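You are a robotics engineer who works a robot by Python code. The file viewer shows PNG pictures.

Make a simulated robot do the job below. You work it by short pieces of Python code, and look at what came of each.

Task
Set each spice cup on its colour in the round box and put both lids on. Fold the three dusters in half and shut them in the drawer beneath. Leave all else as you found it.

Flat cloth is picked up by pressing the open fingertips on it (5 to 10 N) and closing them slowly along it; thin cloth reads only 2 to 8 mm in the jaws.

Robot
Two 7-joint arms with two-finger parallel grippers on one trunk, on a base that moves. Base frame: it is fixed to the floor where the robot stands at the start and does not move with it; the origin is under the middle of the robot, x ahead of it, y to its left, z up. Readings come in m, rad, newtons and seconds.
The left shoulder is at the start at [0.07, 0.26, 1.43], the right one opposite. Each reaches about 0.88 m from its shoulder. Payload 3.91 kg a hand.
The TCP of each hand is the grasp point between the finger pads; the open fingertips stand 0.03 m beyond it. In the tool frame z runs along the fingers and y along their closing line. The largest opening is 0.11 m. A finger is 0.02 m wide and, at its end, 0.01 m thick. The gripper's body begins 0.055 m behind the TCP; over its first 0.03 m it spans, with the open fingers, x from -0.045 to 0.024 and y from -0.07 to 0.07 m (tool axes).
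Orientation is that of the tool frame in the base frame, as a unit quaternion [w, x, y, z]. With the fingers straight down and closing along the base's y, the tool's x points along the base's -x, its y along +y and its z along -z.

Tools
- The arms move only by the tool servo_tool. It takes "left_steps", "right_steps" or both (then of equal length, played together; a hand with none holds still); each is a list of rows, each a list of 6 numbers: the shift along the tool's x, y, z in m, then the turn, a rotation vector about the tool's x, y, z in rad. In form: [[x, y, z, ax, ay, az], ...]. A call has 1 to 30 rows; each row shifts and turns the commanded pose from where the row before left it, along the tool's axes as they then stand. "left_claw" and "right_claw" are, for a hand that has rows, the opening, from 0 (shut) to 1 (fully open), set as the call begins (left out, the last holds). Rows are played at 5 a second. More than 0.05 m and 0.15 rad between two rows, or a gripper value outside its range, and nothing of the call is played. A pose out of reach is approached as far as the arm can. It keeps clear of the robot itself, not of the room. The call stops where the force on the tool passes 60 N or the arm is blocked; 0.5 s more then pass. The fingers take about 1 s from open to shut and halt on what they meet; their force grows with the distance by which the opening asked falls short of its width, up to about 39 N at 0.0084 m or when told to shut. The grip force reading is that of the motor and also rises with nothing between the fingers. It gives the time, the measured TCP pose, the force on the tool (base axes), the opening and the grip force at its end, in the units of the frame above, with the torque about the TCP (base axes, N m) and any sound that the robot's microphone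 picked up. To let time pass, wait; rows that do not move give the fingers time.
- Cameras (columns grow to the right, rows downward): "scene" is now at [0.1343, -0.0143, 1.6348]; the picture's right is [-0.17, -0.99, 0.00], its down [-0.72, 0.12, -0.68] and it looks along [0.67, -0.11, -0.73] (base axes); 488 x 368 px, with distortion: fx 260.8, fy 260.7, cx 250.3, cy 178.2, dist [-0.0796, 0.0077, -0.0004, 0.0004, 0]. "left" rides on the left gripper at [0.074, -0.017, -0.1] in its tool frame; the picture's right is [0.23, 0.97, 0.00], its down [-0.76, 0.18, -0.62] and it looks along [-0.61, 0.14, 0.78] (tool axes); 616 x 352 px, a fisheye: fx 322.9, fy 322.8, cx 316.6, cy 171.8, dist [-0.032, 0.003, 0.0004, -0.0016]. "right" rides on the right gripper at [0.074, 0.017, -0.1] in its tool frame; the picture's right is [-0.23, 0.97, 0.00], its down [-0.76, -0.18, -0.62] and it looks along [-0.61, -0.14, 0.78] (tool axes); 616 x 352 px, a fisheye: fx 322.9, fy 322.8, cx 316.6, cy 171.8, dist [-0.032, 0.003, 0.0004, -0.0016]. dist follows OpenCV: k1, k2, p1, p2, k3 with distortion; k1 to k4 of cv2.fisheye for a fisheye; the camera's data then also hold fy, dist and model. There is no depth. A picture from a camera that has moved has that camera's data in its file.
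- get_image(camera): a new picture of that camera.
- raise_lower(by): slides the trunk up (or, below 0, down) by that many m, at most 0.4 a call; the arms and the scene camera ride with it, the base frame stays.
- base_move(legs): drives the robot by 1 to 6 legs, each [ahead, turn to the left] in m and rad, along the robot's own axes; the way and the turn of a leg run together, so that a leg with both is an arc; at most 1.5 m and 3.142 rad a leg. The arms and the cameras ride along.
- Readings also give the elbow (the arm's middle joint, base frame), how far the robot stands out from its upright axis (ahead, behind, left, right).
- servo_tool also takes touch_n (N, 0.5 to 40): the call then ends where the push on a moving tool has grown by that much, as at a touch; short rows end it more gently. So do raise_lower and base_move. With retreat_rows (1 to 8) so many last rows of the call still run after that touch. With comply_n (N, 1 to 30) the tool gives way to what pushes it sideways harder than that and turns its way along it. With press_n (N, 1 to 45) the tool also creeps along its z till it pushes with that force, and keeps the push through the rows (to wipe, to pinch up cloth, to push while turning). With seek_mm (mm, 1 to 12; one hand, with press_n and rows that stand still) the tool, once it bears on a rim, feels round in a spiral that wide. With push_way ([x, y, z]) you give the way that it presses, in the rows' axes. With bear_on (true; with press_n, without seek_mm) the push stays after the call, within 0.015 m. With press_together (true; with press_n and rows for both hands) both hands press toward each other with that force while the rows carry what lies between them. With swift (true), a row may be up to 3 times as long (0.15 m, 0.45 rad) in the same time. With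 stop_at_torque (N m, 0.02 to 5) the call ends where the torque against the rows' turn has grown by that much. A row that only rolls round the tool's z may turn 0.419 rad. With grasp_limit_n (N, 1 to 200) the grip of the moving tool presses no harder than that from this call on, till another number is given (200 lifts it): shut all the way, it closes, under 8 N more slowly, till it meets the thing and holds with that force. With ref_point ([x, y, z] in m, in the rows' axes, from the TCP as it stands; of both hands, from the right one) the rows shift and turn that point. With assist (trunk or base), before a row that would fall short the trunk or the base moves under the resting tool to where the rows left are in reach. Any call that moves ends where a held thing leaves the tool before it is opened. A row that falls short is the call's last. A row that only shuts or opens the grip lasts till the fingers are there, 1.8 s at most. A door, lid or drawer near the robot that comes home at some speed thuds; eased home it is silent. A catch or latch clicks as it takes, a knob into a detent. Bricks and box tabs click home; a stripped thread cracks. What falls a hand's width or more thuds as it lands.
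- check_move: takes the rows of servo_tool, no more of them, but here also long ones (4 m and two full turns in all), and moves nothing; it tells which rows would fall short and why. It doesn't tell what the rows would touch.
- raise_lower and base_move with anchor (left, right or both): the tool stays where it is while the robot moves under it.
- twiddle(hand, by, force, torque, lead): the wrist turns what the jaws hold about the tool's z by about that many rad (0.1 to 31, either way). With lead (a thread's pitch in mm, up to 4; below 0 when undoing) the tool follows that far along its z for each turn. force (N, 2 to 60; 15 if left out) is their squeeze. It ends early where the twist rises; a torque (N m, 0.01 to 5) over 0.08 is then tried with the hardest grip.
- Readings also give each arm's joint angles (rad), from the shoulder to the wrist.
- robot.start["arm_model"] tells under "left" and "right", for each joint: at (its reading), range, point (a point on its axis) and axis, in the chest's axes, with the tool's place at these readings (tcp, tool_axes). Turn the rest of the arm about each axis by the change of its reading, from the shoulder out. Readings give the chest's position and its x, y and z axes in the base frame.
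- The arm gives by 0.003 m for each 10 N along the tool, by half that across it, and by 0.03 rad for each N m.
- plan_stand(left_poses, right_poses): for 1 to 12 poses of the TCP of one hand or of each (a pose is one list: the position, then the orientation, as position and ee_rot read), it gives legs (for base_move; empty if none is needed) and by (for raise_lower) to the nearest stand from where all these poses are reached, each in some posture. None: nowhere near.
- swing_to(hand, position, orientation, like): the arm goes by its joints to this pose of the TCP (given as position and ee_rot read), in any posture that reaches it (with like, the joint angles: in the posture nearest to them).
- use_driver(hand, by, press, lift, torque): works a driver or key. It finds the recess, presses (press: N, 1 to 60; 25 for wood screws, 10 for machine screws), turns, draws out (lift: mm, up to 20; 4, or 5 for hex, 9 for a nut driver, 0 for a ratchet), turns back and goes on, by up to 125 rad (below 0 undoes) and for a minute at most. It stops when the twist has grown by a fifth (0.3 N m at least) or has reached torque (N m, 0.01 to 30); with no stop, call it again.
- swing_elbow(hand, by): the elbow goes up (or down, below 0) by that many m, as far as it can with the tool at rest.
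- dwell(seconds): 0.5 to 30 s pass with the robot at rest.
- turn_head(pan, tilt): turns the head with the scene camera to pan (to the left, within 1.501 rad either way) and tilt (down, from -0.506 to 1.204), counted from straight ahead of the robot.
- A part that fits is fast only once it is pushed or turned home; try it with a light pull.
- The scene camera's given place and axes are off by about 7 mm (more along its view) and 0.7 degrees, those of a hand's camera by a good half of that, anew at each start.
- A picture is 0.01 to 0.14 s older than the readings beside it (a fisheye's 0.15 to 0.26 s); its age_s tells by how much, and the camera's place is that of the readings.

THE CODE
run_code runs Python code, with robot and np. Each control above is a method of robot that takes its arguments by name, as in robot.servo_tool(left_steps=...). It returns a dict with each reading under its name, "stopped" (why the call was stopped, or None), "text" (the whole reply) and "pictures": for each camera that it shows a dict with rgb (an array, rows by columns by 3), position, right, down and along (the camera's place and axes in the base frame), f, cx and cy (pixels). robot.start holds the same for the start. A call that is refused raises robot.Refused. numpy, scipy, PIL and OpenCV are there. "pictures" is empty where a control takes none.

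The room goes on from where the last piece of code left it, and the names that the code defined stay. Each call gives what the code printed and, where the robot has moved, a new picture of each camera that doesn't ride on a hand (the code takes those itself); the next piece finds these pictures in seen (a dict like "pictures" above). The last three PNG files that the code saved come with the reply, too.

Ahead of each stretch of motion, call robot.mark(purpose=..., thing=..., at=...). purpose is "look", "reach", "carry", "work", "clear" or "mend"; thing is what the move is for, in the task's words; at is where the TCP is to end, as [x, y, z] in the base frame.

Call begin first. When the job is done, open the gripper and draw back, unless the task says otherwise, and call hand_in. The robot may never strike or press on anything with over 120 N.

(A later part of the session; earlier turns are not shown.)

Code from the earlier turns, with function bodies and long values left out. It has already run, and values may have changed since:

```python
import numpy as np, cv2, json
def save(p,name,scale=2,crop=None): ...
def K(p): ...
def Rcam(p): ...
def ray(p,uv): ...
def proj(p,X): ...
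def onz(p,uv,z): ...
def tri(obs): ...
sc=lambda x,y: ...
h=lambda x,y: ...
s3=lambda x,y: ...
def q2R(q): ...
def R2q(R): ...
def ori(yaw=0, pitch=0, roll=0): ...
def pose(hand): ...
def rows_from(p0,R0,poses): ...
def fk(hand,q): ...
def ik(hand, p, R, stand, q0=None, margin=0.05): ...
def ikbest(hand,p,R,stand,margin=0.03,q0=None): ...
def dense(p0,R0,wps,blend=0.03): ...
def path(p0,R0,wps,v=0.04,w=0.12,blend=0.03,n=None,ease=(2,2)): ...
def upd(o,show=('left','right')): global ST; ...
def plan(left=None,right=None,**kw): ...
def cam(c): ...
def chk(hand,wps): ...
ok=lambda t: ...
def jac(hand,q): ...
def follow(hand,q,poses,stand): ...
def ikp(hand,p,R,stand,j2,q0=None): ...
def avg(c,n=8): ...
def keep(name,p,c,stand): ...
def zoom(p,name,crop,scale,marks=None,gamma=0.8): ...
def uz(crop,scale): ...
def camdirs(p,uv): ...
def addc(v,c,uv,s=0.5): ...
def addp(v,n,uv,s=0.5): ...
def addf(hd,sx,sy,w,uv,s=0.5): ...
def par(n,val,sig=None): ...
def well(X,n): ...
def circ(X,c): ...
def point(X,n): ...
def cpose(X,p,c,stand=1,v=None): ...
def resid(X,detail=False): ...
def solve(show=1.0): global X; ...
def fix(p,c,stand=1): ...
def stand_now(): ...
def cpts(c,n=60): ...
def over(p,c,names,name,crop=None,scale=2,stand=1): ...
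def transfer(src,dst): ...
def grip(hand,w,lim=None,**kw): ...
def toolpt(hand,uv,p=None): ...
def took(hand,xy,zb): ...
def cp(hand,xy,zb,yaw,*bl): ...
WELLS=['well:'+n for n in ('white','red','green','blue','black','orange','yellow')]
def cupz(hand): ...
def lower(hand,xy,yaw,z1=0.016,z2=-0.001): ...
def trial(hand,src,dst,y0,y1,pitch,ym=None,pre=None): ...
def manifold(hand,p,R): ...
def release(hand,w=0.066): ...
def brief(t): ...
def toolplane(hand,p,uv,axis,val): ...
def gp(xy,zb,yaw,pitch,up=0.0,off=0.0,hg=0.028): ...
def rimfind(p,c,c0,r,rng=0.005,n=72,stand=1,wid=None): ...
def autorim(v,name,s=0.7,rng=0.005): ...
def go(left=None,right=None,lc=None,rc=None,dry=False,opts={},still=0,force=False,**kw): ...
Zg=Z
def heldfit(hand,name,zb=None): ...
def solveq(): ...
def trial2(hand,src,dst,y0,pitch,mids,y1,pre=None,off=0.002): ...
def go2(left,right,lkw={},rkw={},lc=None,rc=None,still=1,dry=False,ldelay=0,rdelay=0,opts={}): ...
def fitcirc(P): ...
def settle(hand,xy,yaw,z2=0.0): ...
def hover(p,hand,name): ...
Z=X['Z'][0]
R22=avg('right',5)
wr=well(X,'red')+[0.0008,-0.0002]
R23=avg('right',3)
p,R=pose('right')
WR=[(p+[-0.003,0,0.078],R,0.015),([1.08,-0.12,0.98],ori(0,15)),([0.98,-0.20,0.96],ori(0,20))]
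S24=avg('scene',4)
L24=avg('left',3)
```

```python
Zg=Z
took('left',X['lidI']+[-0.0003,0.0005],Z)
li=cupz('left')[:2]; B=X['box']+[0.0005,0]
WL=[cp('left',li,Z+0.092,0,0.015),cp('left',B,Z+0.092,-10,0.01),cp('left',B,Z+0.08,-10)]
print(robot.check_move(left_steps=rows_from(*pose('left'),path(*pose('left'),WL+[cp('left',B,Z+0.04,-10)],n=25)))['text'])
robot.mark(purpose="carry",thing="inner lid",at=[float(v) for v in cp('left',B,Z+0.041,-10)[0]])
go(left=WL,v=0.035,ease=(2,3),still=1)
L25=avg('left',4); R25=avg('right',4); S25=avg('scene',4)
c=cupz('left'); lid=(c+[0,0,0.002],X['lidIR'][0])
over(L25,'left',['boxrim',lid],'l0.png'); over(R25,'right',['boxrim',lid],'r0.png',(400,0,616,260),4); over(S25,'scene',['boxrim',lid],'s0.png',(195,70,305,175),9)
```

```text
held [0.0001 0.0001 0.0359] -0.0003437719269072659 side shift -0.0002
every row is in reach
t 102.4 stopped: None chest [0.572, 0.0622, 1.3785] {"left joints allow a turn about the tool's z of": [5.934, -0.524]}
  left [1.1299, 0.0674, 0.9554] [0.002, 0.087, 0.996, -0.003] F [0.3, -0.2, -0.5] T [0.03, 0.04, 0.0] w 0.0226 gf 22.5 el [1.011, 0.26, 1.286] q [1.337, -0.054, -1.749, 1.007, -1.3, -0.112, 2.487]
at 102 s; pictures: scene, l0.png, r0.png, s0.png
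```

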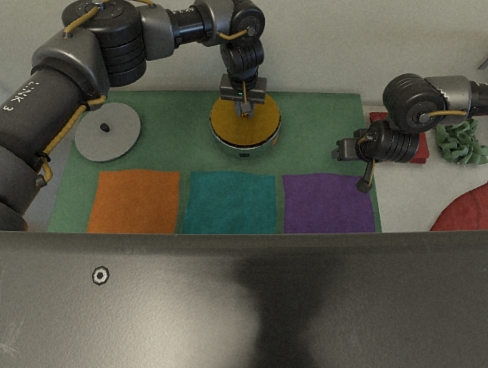

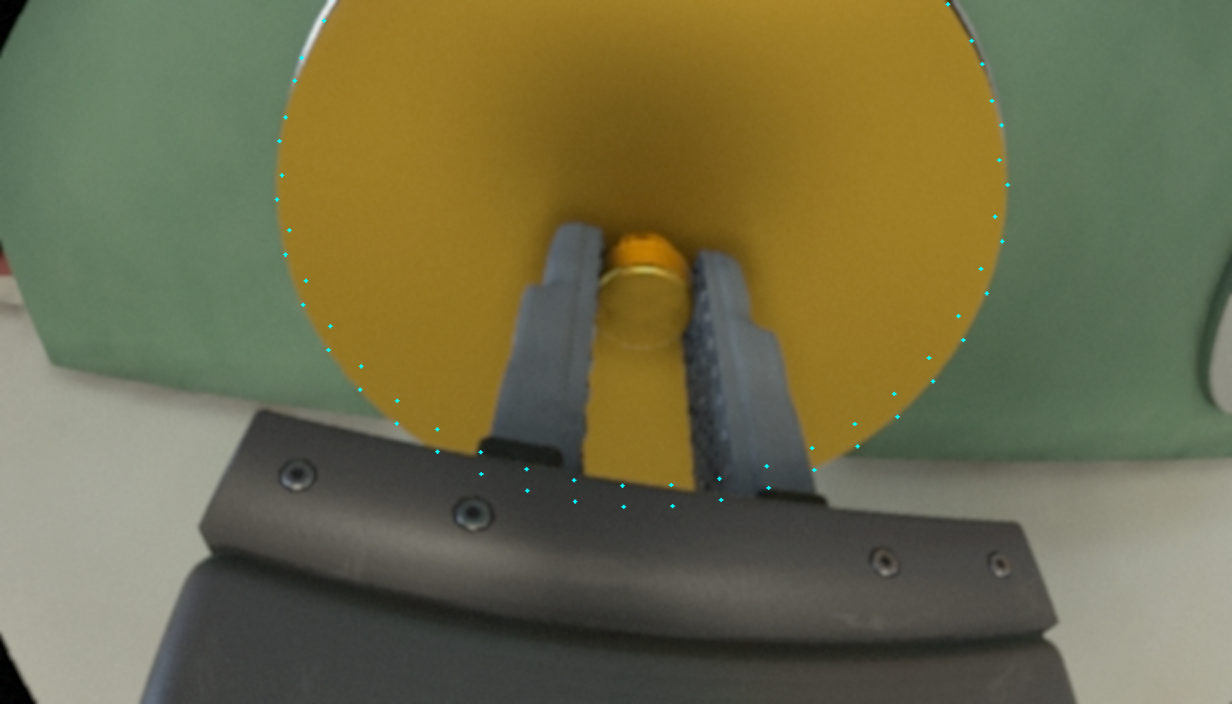

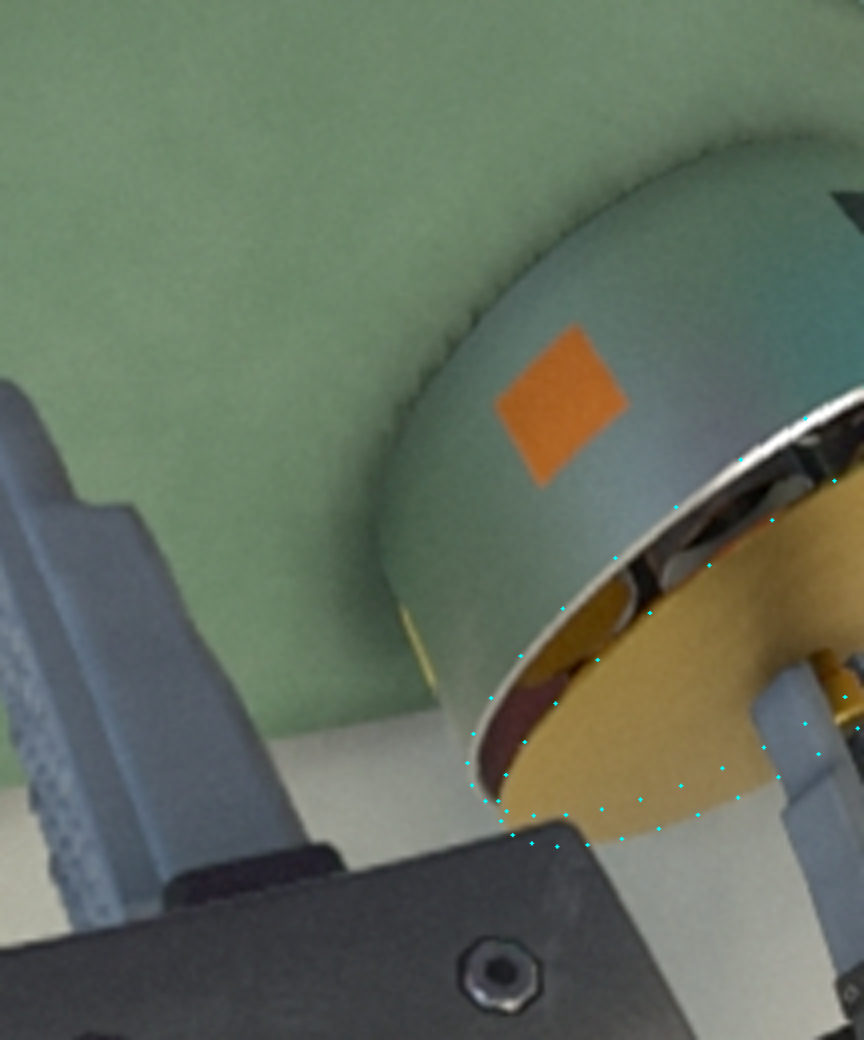

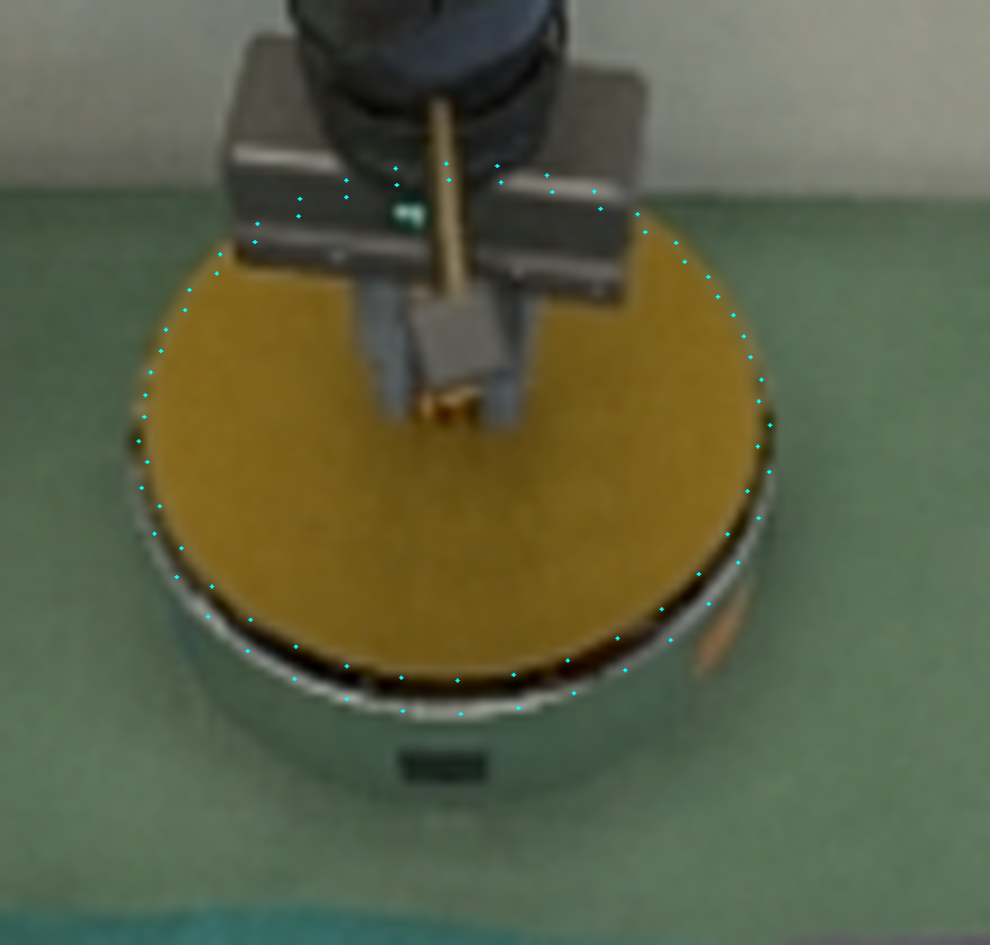

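```python
B=X['box']+[0.0003,-0.0002]
go(left=[cp('left',B,Z+0.037,-10)],v=0.003,ease=(0,1),opts=dict(touch_n=3))
c=cupz('left'); print(c[:2]-B,c[2]-Z)
L26=avg('left',4); over(L26,'left',['boxrim'],'l0.png')
```

```text
t 105.7 stopped: stopped in row 14 (left hand): the force on the tool changed by as much as was asked; the commanded pose now lies on the row's line, as far along as the tool got chest [0.5722, 0.0615, 1.3784] {"left joints allow a turn about the tool's z of": [5.934, -0.873], 'stopped in row 14 (left hand)': "the force on the tool changed by as much as was asked; the commanded pose now lies on the row's line, as far along as the tool got"}
  left [1.1306, 0.0658, 0.9198] [0.002, 0.087, 0.996, -0.003] F [0.6, -0.2, -1.0] T [0.02, 0.08, 0.01] w 0.0226 gf 23.1 el [1.002, 0.248, 1.264] q [1.278, -0.089, -1.782, 0.897, -1.239, -0.117, 2.417]
[ 0.0012 -0.0008] 0.044100187608315466
at 106 s; pictures: scene, l0.png
```

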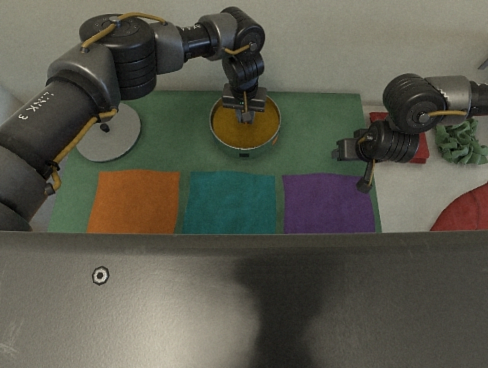

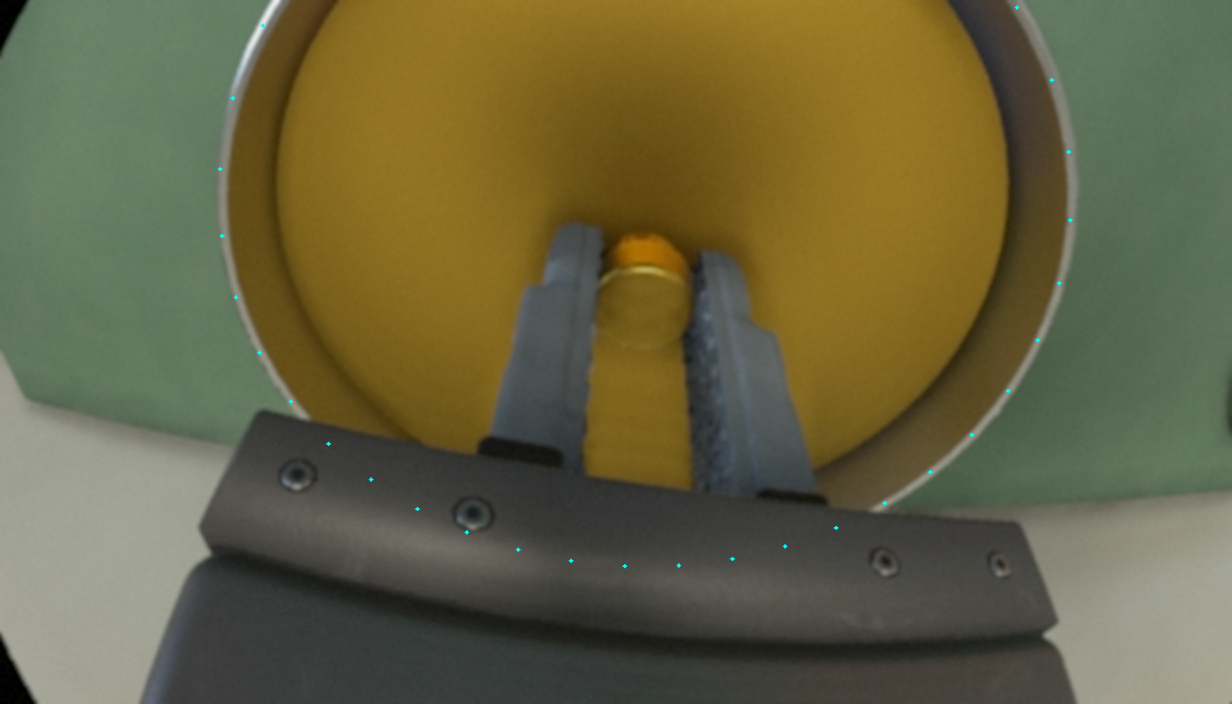

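```python
robot.mark(purpose="clear",thing="inner lid",at=[1.13,0.066,0.96])
grip('left',0.042)
p,R=pose('left'); lo=X['lidO']+[0,0.0008]
robot.mark(purpose="reach",thing="outer lid",at=[float(lo[0]),float(lo[1]),float(Z+0.045)])
go(left=[(p+[0,0,0.045],R,0.02),(np.r_[lo+[0,-0.05],Z+0.115],ori(0,0)),(np.r_[lo,Z+0.075],ori(0,0))],v=0.047,still=1)
L27=avg('left',4); keep('L27',L27,'left',1); S27=avg('scene',4)
over(L27,'left',['lidOt','knobO'],'l0.png'); over(S27,'scene',['boxrim',(np.r_[X['box'],Z+0.045],X['lidIR'][0])],'s0.png',(195,80,305,175),9)
```

```text
t 106.5 stopped: None chest [0.5717, 0.0616, 1.3785] {"left joints allow a turn about the tool's z of": [5.934, -0.873]}
  left [1.1295, 0.0657, 0.9198] [0.002, 0.087, 0.996, -0.003] F [0.5, 0.2, 0.0] T [-0.02, 0.06, 0.01] w 0.0416 gf 0.1 el [1.002, 0.248, 1.264] q [1.278, -0.087, -1.782, 0.899, -1.239, -0.119, 2.419]
    {'left_mean force': [0.51, 0.05, -0.12]}
t 109.6 stopped: None chest [0.5716, 0.0618, 1.3789] {"left joints allow a turn about the tool's z of": [5.236, -1.222]}
  left [1.14, 0.5105, 0.9172] [0.001, 0.0, 1.0, 0.002] F [0.6, 0.1, 0.7] T [-0.02, 0.08, 0.0] w 0.0416 gf 0.0 el [0.936, 0.552, 1.293] q [1.302, 0.759, -1.838, 1.084, -1.08, 0.026, 1.955]
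at 110 s; pictures: scene, l0.png, s0.png
```

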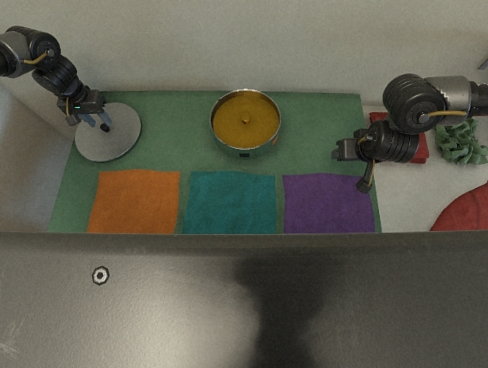

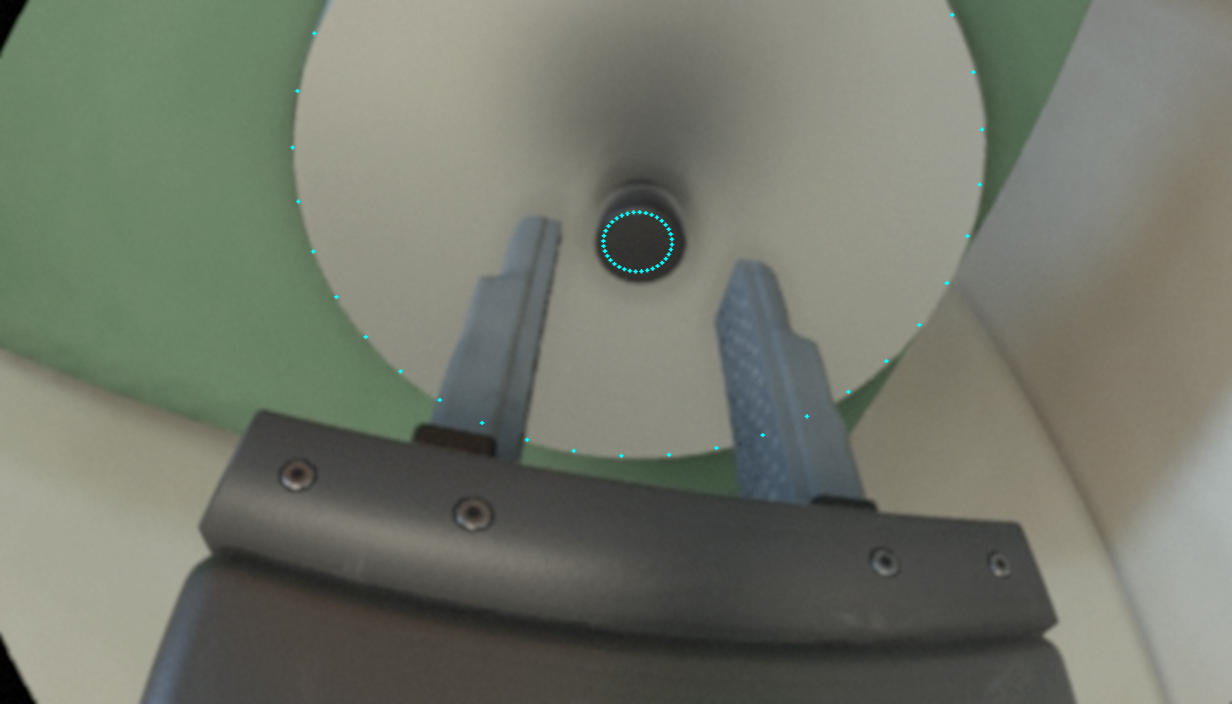

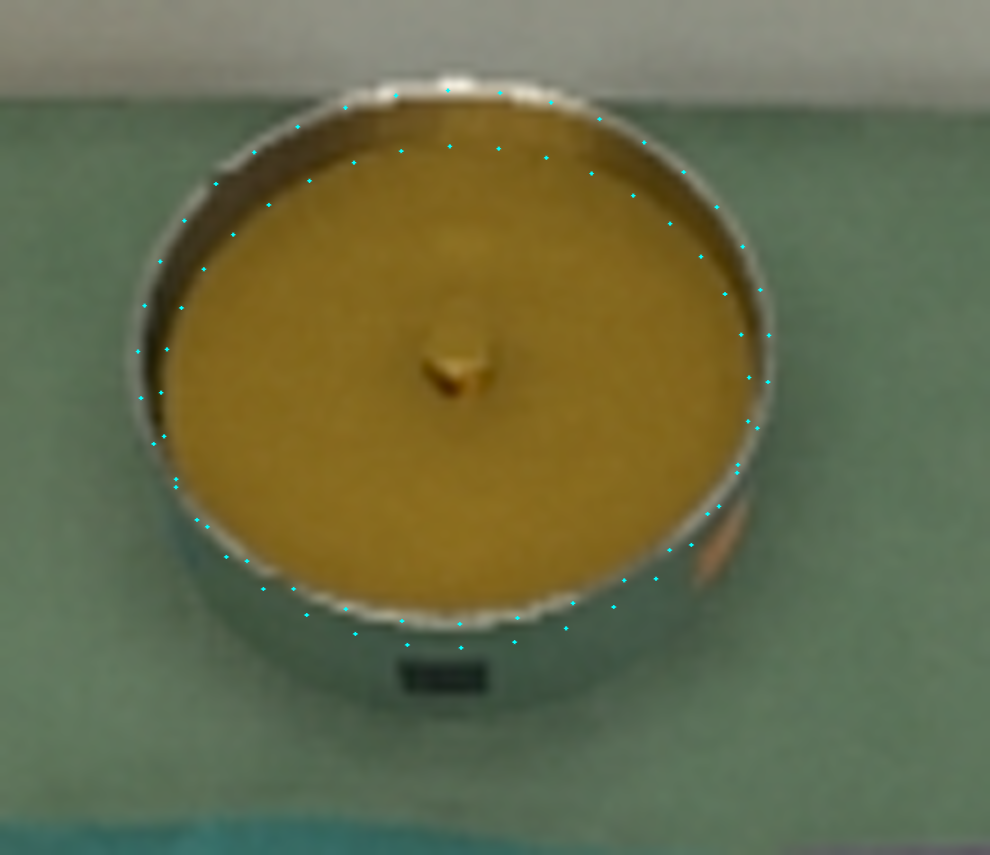

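```python
lo=X['lidO']+[0.0005,0.0012]
go(left=[(np.r_[lo,Z+0.05],ori(0,0))],v=0.018,ease=(1,1))
go(left=[(np.r_[lo,Z+0.040],ori(0,0))],v=0.002,ease=(0,1),opts=dict(touch_n=2))
print(pose('left')[0][2]-Z-0.03)
upd(robot.servo_tool(left_steps=[[0]*6],left_claw=0,grasp_limit_n=200),['left'])
L28=avg('left',4); over(L28,'left',[(np.r_[lo,Z+X['lidOH'][0]],X['lidOR'][0])],'l0.png')
```

```text
t 110.6 stopped: None chest [0.5719, 0.0617, 1.3786] {"left joints allow a turn about the tool's z of": [5.236, -1.222]}
  left [1.1406, 0.5106, 0.8899] [0.001, 0.0, 1.0, 0.003] F [0.1, 0.1, 0.5] T [-0.01, 0.01, 0.01] w 0.0416 gf 0.0 el [0.941, 0.54, 1.279] q [1.269, 0.717, -1.894, 1.011, -1.007, 0.065, 1.946]
t 112.0 stopped: stopped in row 5 (left hand): the force on the tool changed by as much as was asked; the commanded pose now lies on the row's line, as far along as the tool got chest [0.5716, 0.0618, 1.3785] {"left joints allow a turn about the tool's z of": [5.236, -1.396], 'stopped in row 5 (left hand)': "the force on the tool changed by as much as was asked; the commanded pose now lies on the row's line, as far along as the tool got"}
  left [1.1396, 0.5107, 0.885] [0.001, 0.0, 1.0, -0.002] F [0.4, 0.2, 0.2] T [-0.02, 0.04, 0.0] w 0.0416 gf 0.1 el [0.94, 0.539, 1.275] q [1.257, 0.714, -1.89, 0.995, -0.998, 0.075, 1.936]
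0.015204784392247511
t 112.8 stopped: None chest [0.5717, 0.0616, 1.3786] {"left joints allow a turn about the tool's z of": [5.236, -1.396]}
  left [1.1399, 0.5106, 0.885] [0.001, 0.0, 1.0, -0.003] F [0.6, -0.7, 0.8] T [-0.06, 0.06, -0.01] w 0.0226 gf 39.2 el [0.94, 0.539, 1.275] q [1.257, 0.712, -1.89, 0.993, -0.998, 0.077, 1.936]
    {'left_mean force': [0.33, -0.16, 0.76]}
at 113 s; pictures: scene, l0.png
```

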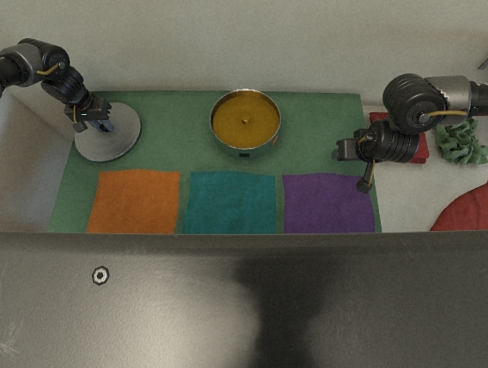

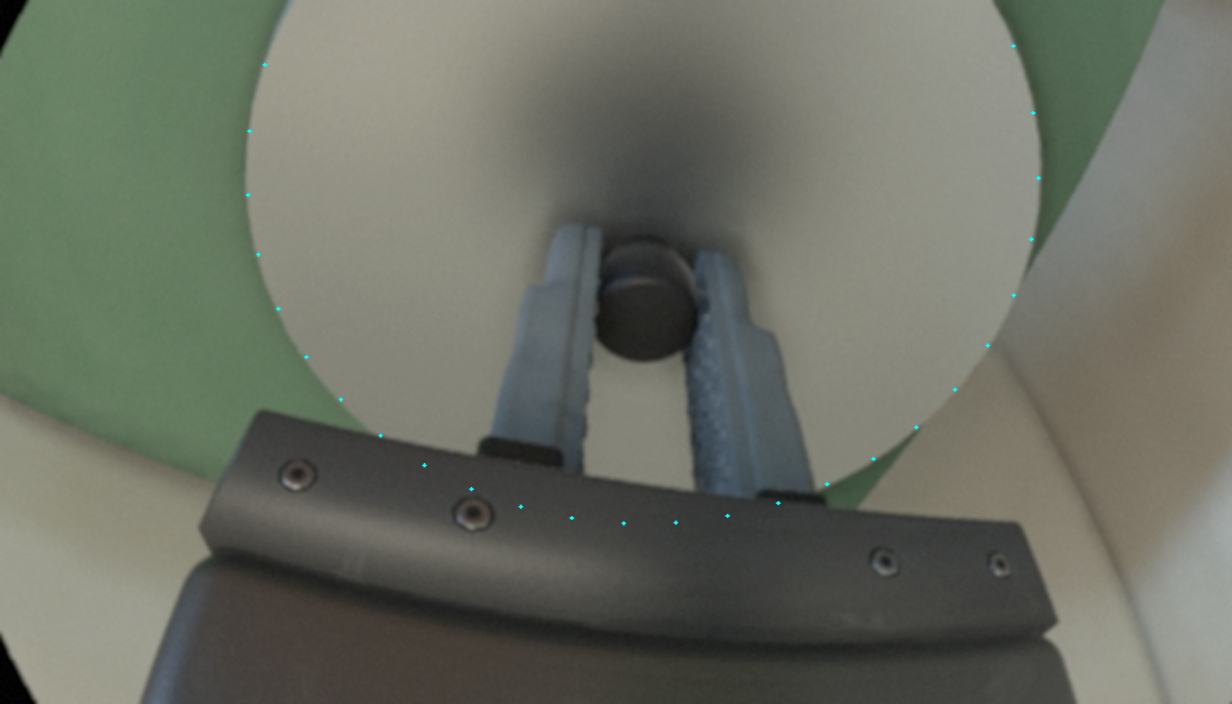

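```python
took('left',lo,Z)
lo=cupz('left')[:2]; B=X['box']+[0.0003,0.0002]
WL=[cp('left',lo,Z+0.092,0,0.05),cp('left',B,Z+0.092,-10,0.01),cp('left',B,Z+0.078,-10)]
robot.mark(purpose="carry",thing="outer lid",at=[float(v) for v in cp('left',B,Z+0.06,-10)[0]])
go(left=WL,v=0.04,ease=(2,3),still=2)
L29=avg('left',4); R29=avg('right',6); S29=avg('scene',6)
c=cupz('left'); print(c[:2]-B,c[2]-Z); lid=(c,X['lidOR'][0]); lid2=(c+[0,0,X['lidOH'][0]],X['lidOR'][0])
over(L29,'left',[lid2],'l0.png'); over(R29,'right',['boxrim',lid,lid2],'r0.png',(470,60,616,260),6); over(S29,'scene',['boxbot',lid2],'s0.png',(195,70,305,175),9)
```

```text
held [-0.0002  0.0002  0.0452] -0.0003437774273038485 side shift 0.0003
t 116.5 stopped: None chest [0.5721, 0.0621, 1.3787] {"left joints allow a turn about the tool's z of": [5.934, -0.524]}
  left [1.1292, 0.0675, 0.962] [-0.001, 0.086, 0.996, -0.002] F [0.6, 0.1, -1.1] T [-0.01, 0.07, 0.0] w 0.0226 gf 39.1 el [1.013, 0.26, 1.294] q [1.361, -0.056, -1.775, 1.023, -1.297, -0.077, 2.512]
    {'left_mean force': [0.74, 0.0, -1.28]}
[-0.0001  0.0007] 0.07699936184753398
at 117 s; pictures: scene, l0.png, r0.png, s0.png
```

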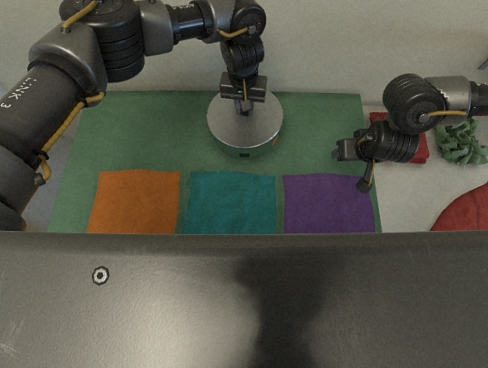

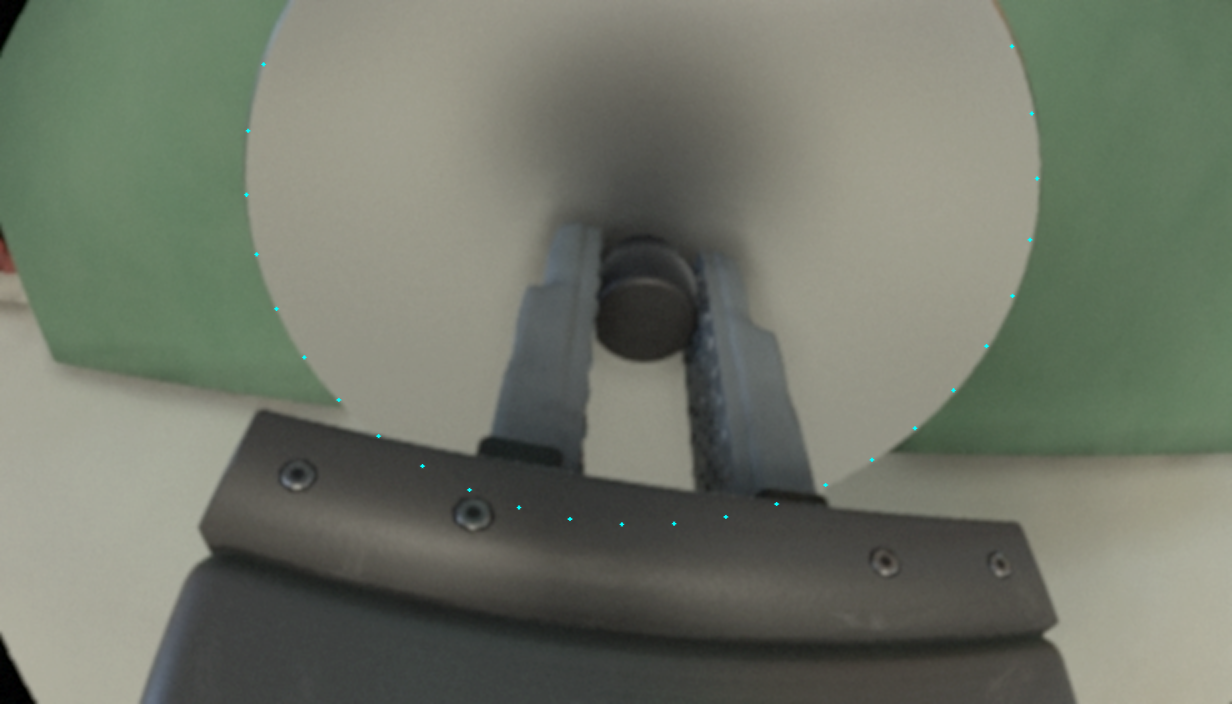

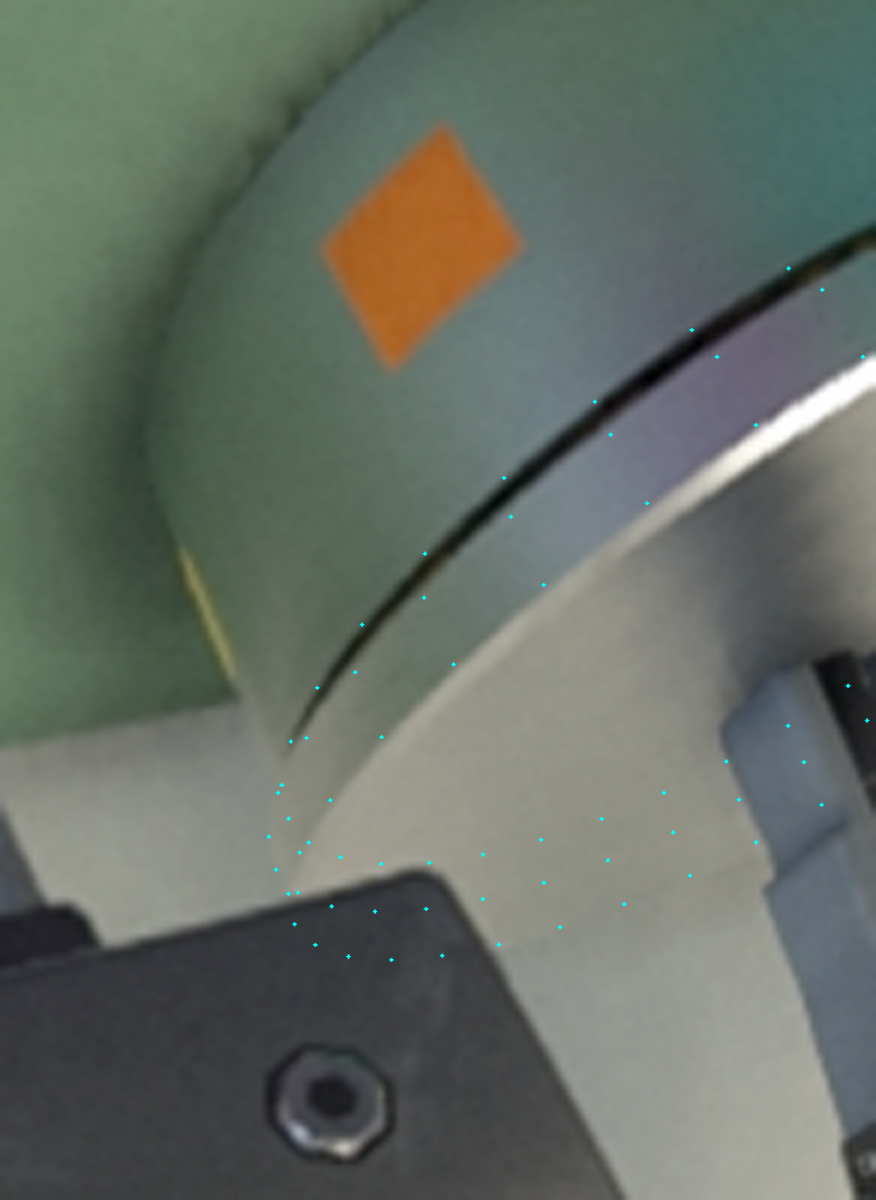

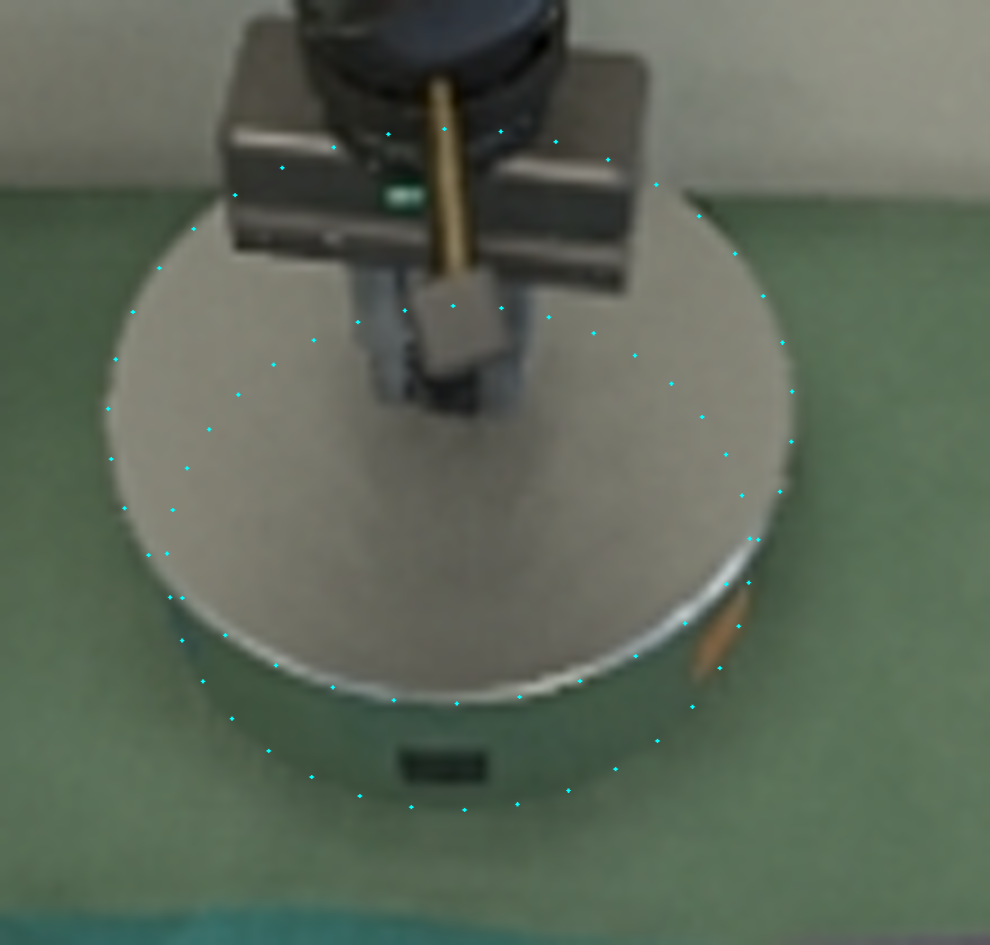

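```python
B=X['box']+[0.0003,0.0003]
go(left=[cp('left',B,Z+0.054,-10)],v=0.002,ease=(0,1),opts=dict(touch_n=4))
c=cupz('left'); print(c[:2]-B,c[2]-Z)
R30=avg('right',6); over(R30,'right',[(c,X['lidOR'][0])],'r0.png',(470,60,616,260),6)
```

```text
t 118.5 stopped: stopped in row 7 (left hand): the force on the tool changed by as much as was asked; the commanded pose now lies on the row's line, as far along as the tool got chest [0.5724, 0.0616, 1.3785] {"left joints allow a turn about the tool's z of": [5.934, -0.524], 'stopped in row 7 (left hand)': "the force on the tool changed by as much as was asked; the commanded pose now lies on the row's line, as far along as the tool got"}
  left [1.1299, 0.0669, 0.9516] [-0.001, 0.086, 0.996, -0.001] F [1.0, 0.7, -3.5] T [-0.08, 0.0, -0.01] w 0.0226 gf 38.9 el [1.011, 0.257, 1.288] q [1.344, -0.066, -1.784, 0.993, -1.281, -0.082, 2.492]
[0.0006 0.    ] 0.06659945913408016
at 119 s; pictures: scene, r0.png
```

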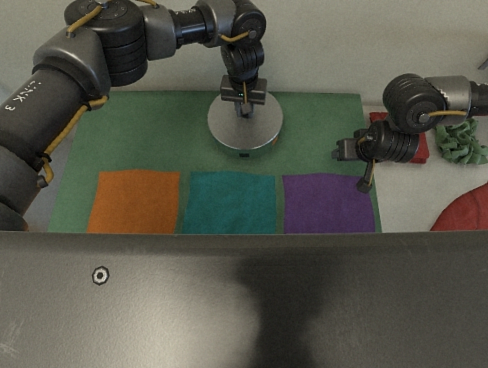

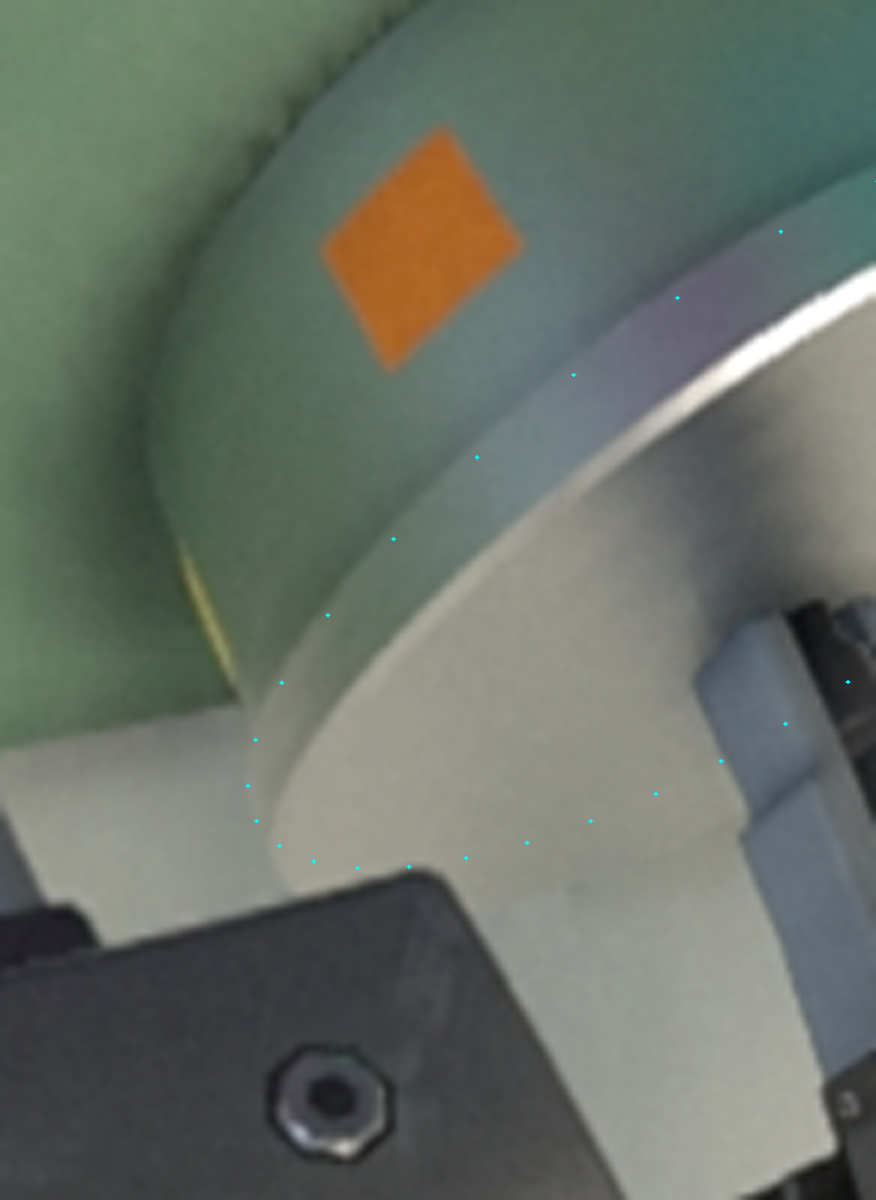

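```python
robot.mark(purpose="work",thing="outer lid",at=[float(v) for v in cp('left',B,Z+0.058,-10)[0]])
o=upd(robot.servo_tool(left_steps=[[0]*6]*10,press_n=35),['left']); print(o['text'].split('\n')[-3:])
c=cupz('left'); print(c[:2]-B,c[2]-Z)
R31=avg('right',6); over(R31,'right',[(c,X['lidOR'][0])],'r0.png',(470,60,616,260),6)
L31=avg('left',3); over(L31,'left',[(c+[0,0,X['lidOH'][0]],X['lidOR'][0])],'l0.png')
```

```text
t 120.7 stopped: None chest [0.5676, 0.0624, 1.3787] {"left joints allow a turn about the tool's z of": [5.934, -0.698]}
  left [1.1299, 0.0666, 0.9448] [0.002, 0.085, 0.996, 0.0] F [-0.5, 5.1, 33.1] T [0.09, 0.13, 0.0] w 0.0226 gf 39.2 el [1.008, 0.251, 1.282] q [1.328, -0.082, -1.792, 0.944, -1.265, -0.08, 2.463]
    {'left_mean force': [0.44, 3.7, 23.13]}
['chest position: [0.5676, 0.0624, 1.3787]', 'chest axes: [[0.9997, -0.0235, 0.0031], [0.0235, 0.9997, -0.0004], [-0.0031, 0.0005, 1.0]]', 'head pan, tilt: [-0.002, 1.201]']
[ 0.0009 -0.0002] 0.059801013292860805
at 121 s; pictures: scene, r0.png, l0.png
```

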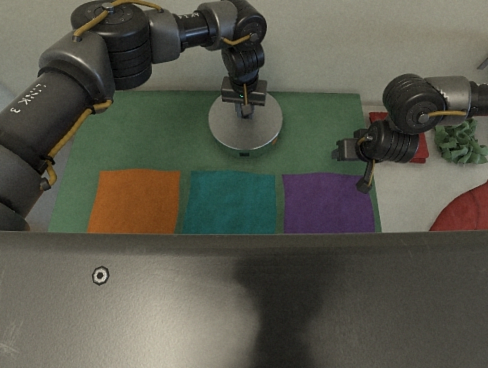

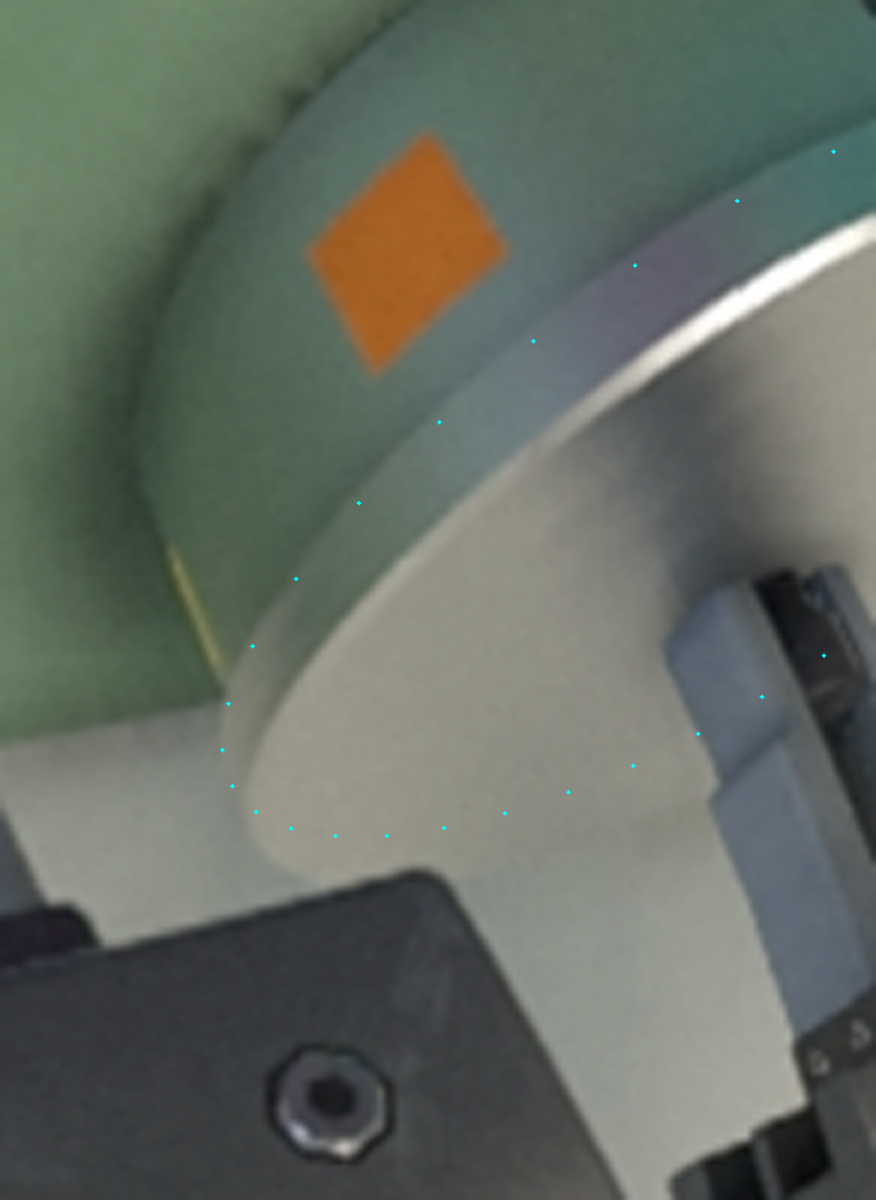

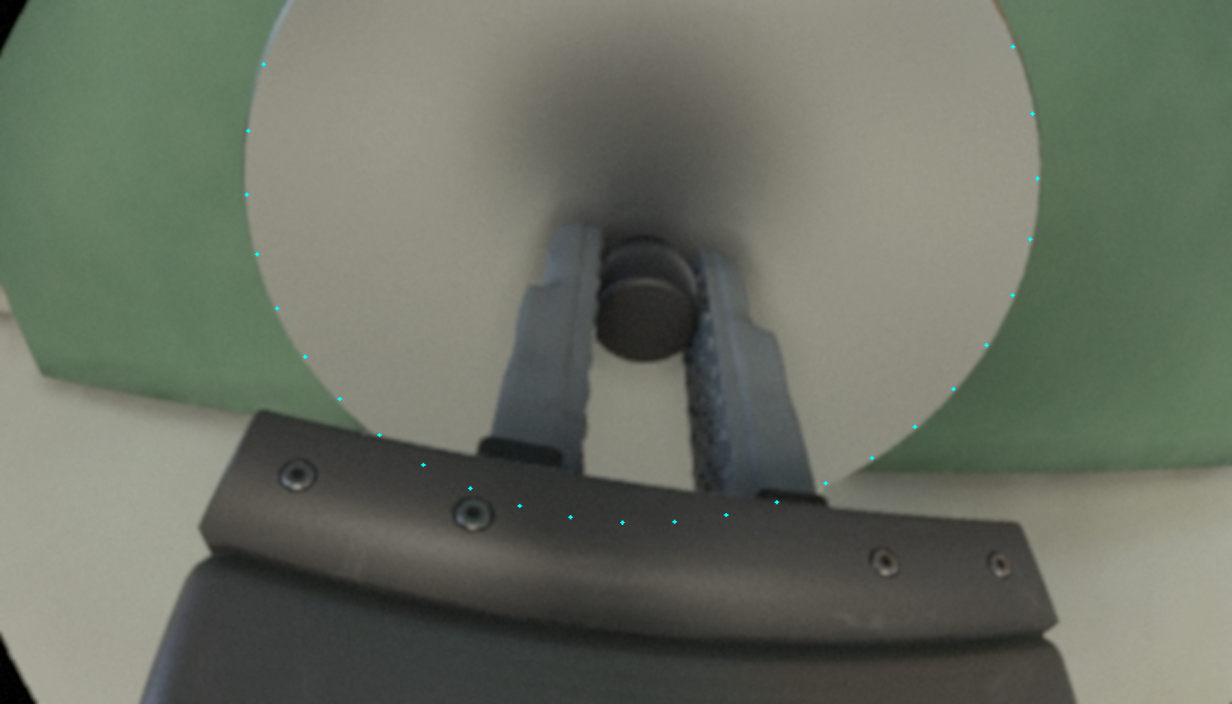

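```python
o=upd(robot.servo_tool(left_steps=[[0]*6]*8,press_n=44),['left'])
c=cupz('left'); print(c[:2]-B,c[2]-Z)
R32=avg('right',6); over(R32,'right',[(c,X['lidOR'][0])],'r0.png',(470,60,616,260),6)
```

```text
t 122.5 stopped: None chest [0.5665, 0.0625, 1.3787] {"left joints allow a turn about the tool's z of": [5.934, -0.873]}
  left [1.1299, 0.0665, 0.9447] [0.003, 0.085, 0.996, 0.0] F [-0.9, 5.5, 41.3] T [0.14, 0.1, 0.03] w 0.0226 gf 39.2 el [1.008, 0.25, 1.282] q [1.326, -0.084, -1.792, 0.937, -1.265, -0.08, 2.459]
    {'left_mean force': [-0.69, 5.46, 41.13]}
[ 0.001  -0.0003] 0.059701800392155446
at 123 s; pictures: scene, r0.png
```

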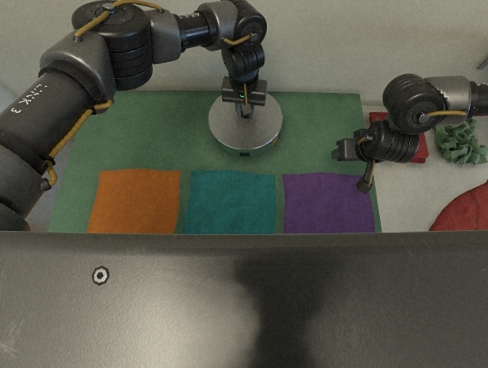

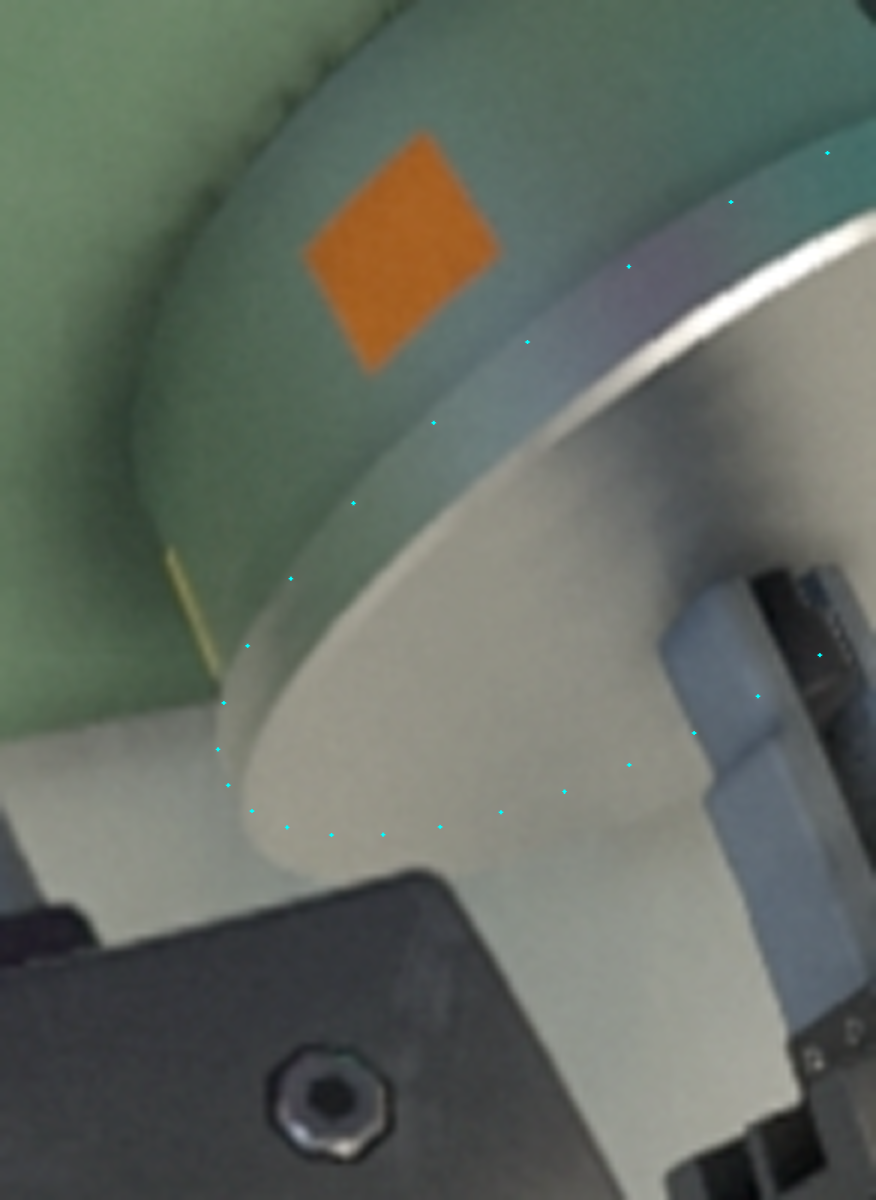

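```python
robot.mark(purpose="work",thing="outer lid",at=[1.13,0.067,0.945])
o=upd(robot.servo_tool(left_steps=[[0,0,-0.003,0,0,0]]*3+[[0]*6]*2),['left'])
c=cupz('left'); print(c[:2]-B,c[2]-Z)
```

```text
t 123.6 stopped: None chest [0.5691, 0.062, 1.3786] {"left joints allow a turn about the tool's z of": [5.934, -0.698]}
  left [1.1299, 0.0665, 0.9447] [0.002, 0.085, 0.996, 0.0] F [-0.5, 3.2, 20.3] T [0.1, 0.01, 0.01] w 0.0226 gf 38.7 el [1.008, 0.252, 1.281] q [1.326, -0.077, -1.784, 0.953, -1.272, -0.091, 2.466]
    {'left_mean force': [-0.92, 3.51, 21.48]}
[ 0.0009 -0.0003] 0.059701013292860816
at 124 s; pictures: scene
```

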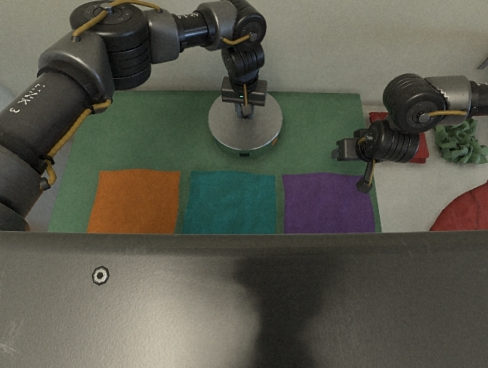

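```python
o=upd(robot.servo_tool(left_steps=[[0,0,-0.004,0,0,0]]*2+[[0,0,-0.002,0,0,0],[0,0,-0.0015,0,0,0]]+[[0]*6]*3),['left'])
c=cupz('left'); print(c[:2]-B,c[2]-Z)
```

```text
t 125.1 stopped: None chest [0.5723, 0.0616, 1.3786] {"left joints allow a turn about the tool's z of": [5.934, -0.698]}
  left [1.13, 0.0666, 0.9448] [0.001, 0.085, 0.996, 0.0] F [1.3, 0.9, -2.0] T [-0.07, -0.11, 0.02] w 0.0226 gf 38.8 el [1.009, 0.255, 1.282] q [1.326, -0.07, -1.777, 0.974, -1.278, -0.098, 2.477]
    {'left_mean force': [1.11, 0.64, -2.46]}
[ 0.0009 -0.0002] 0.059800407141575085
at 125 s; pictures: scene
```

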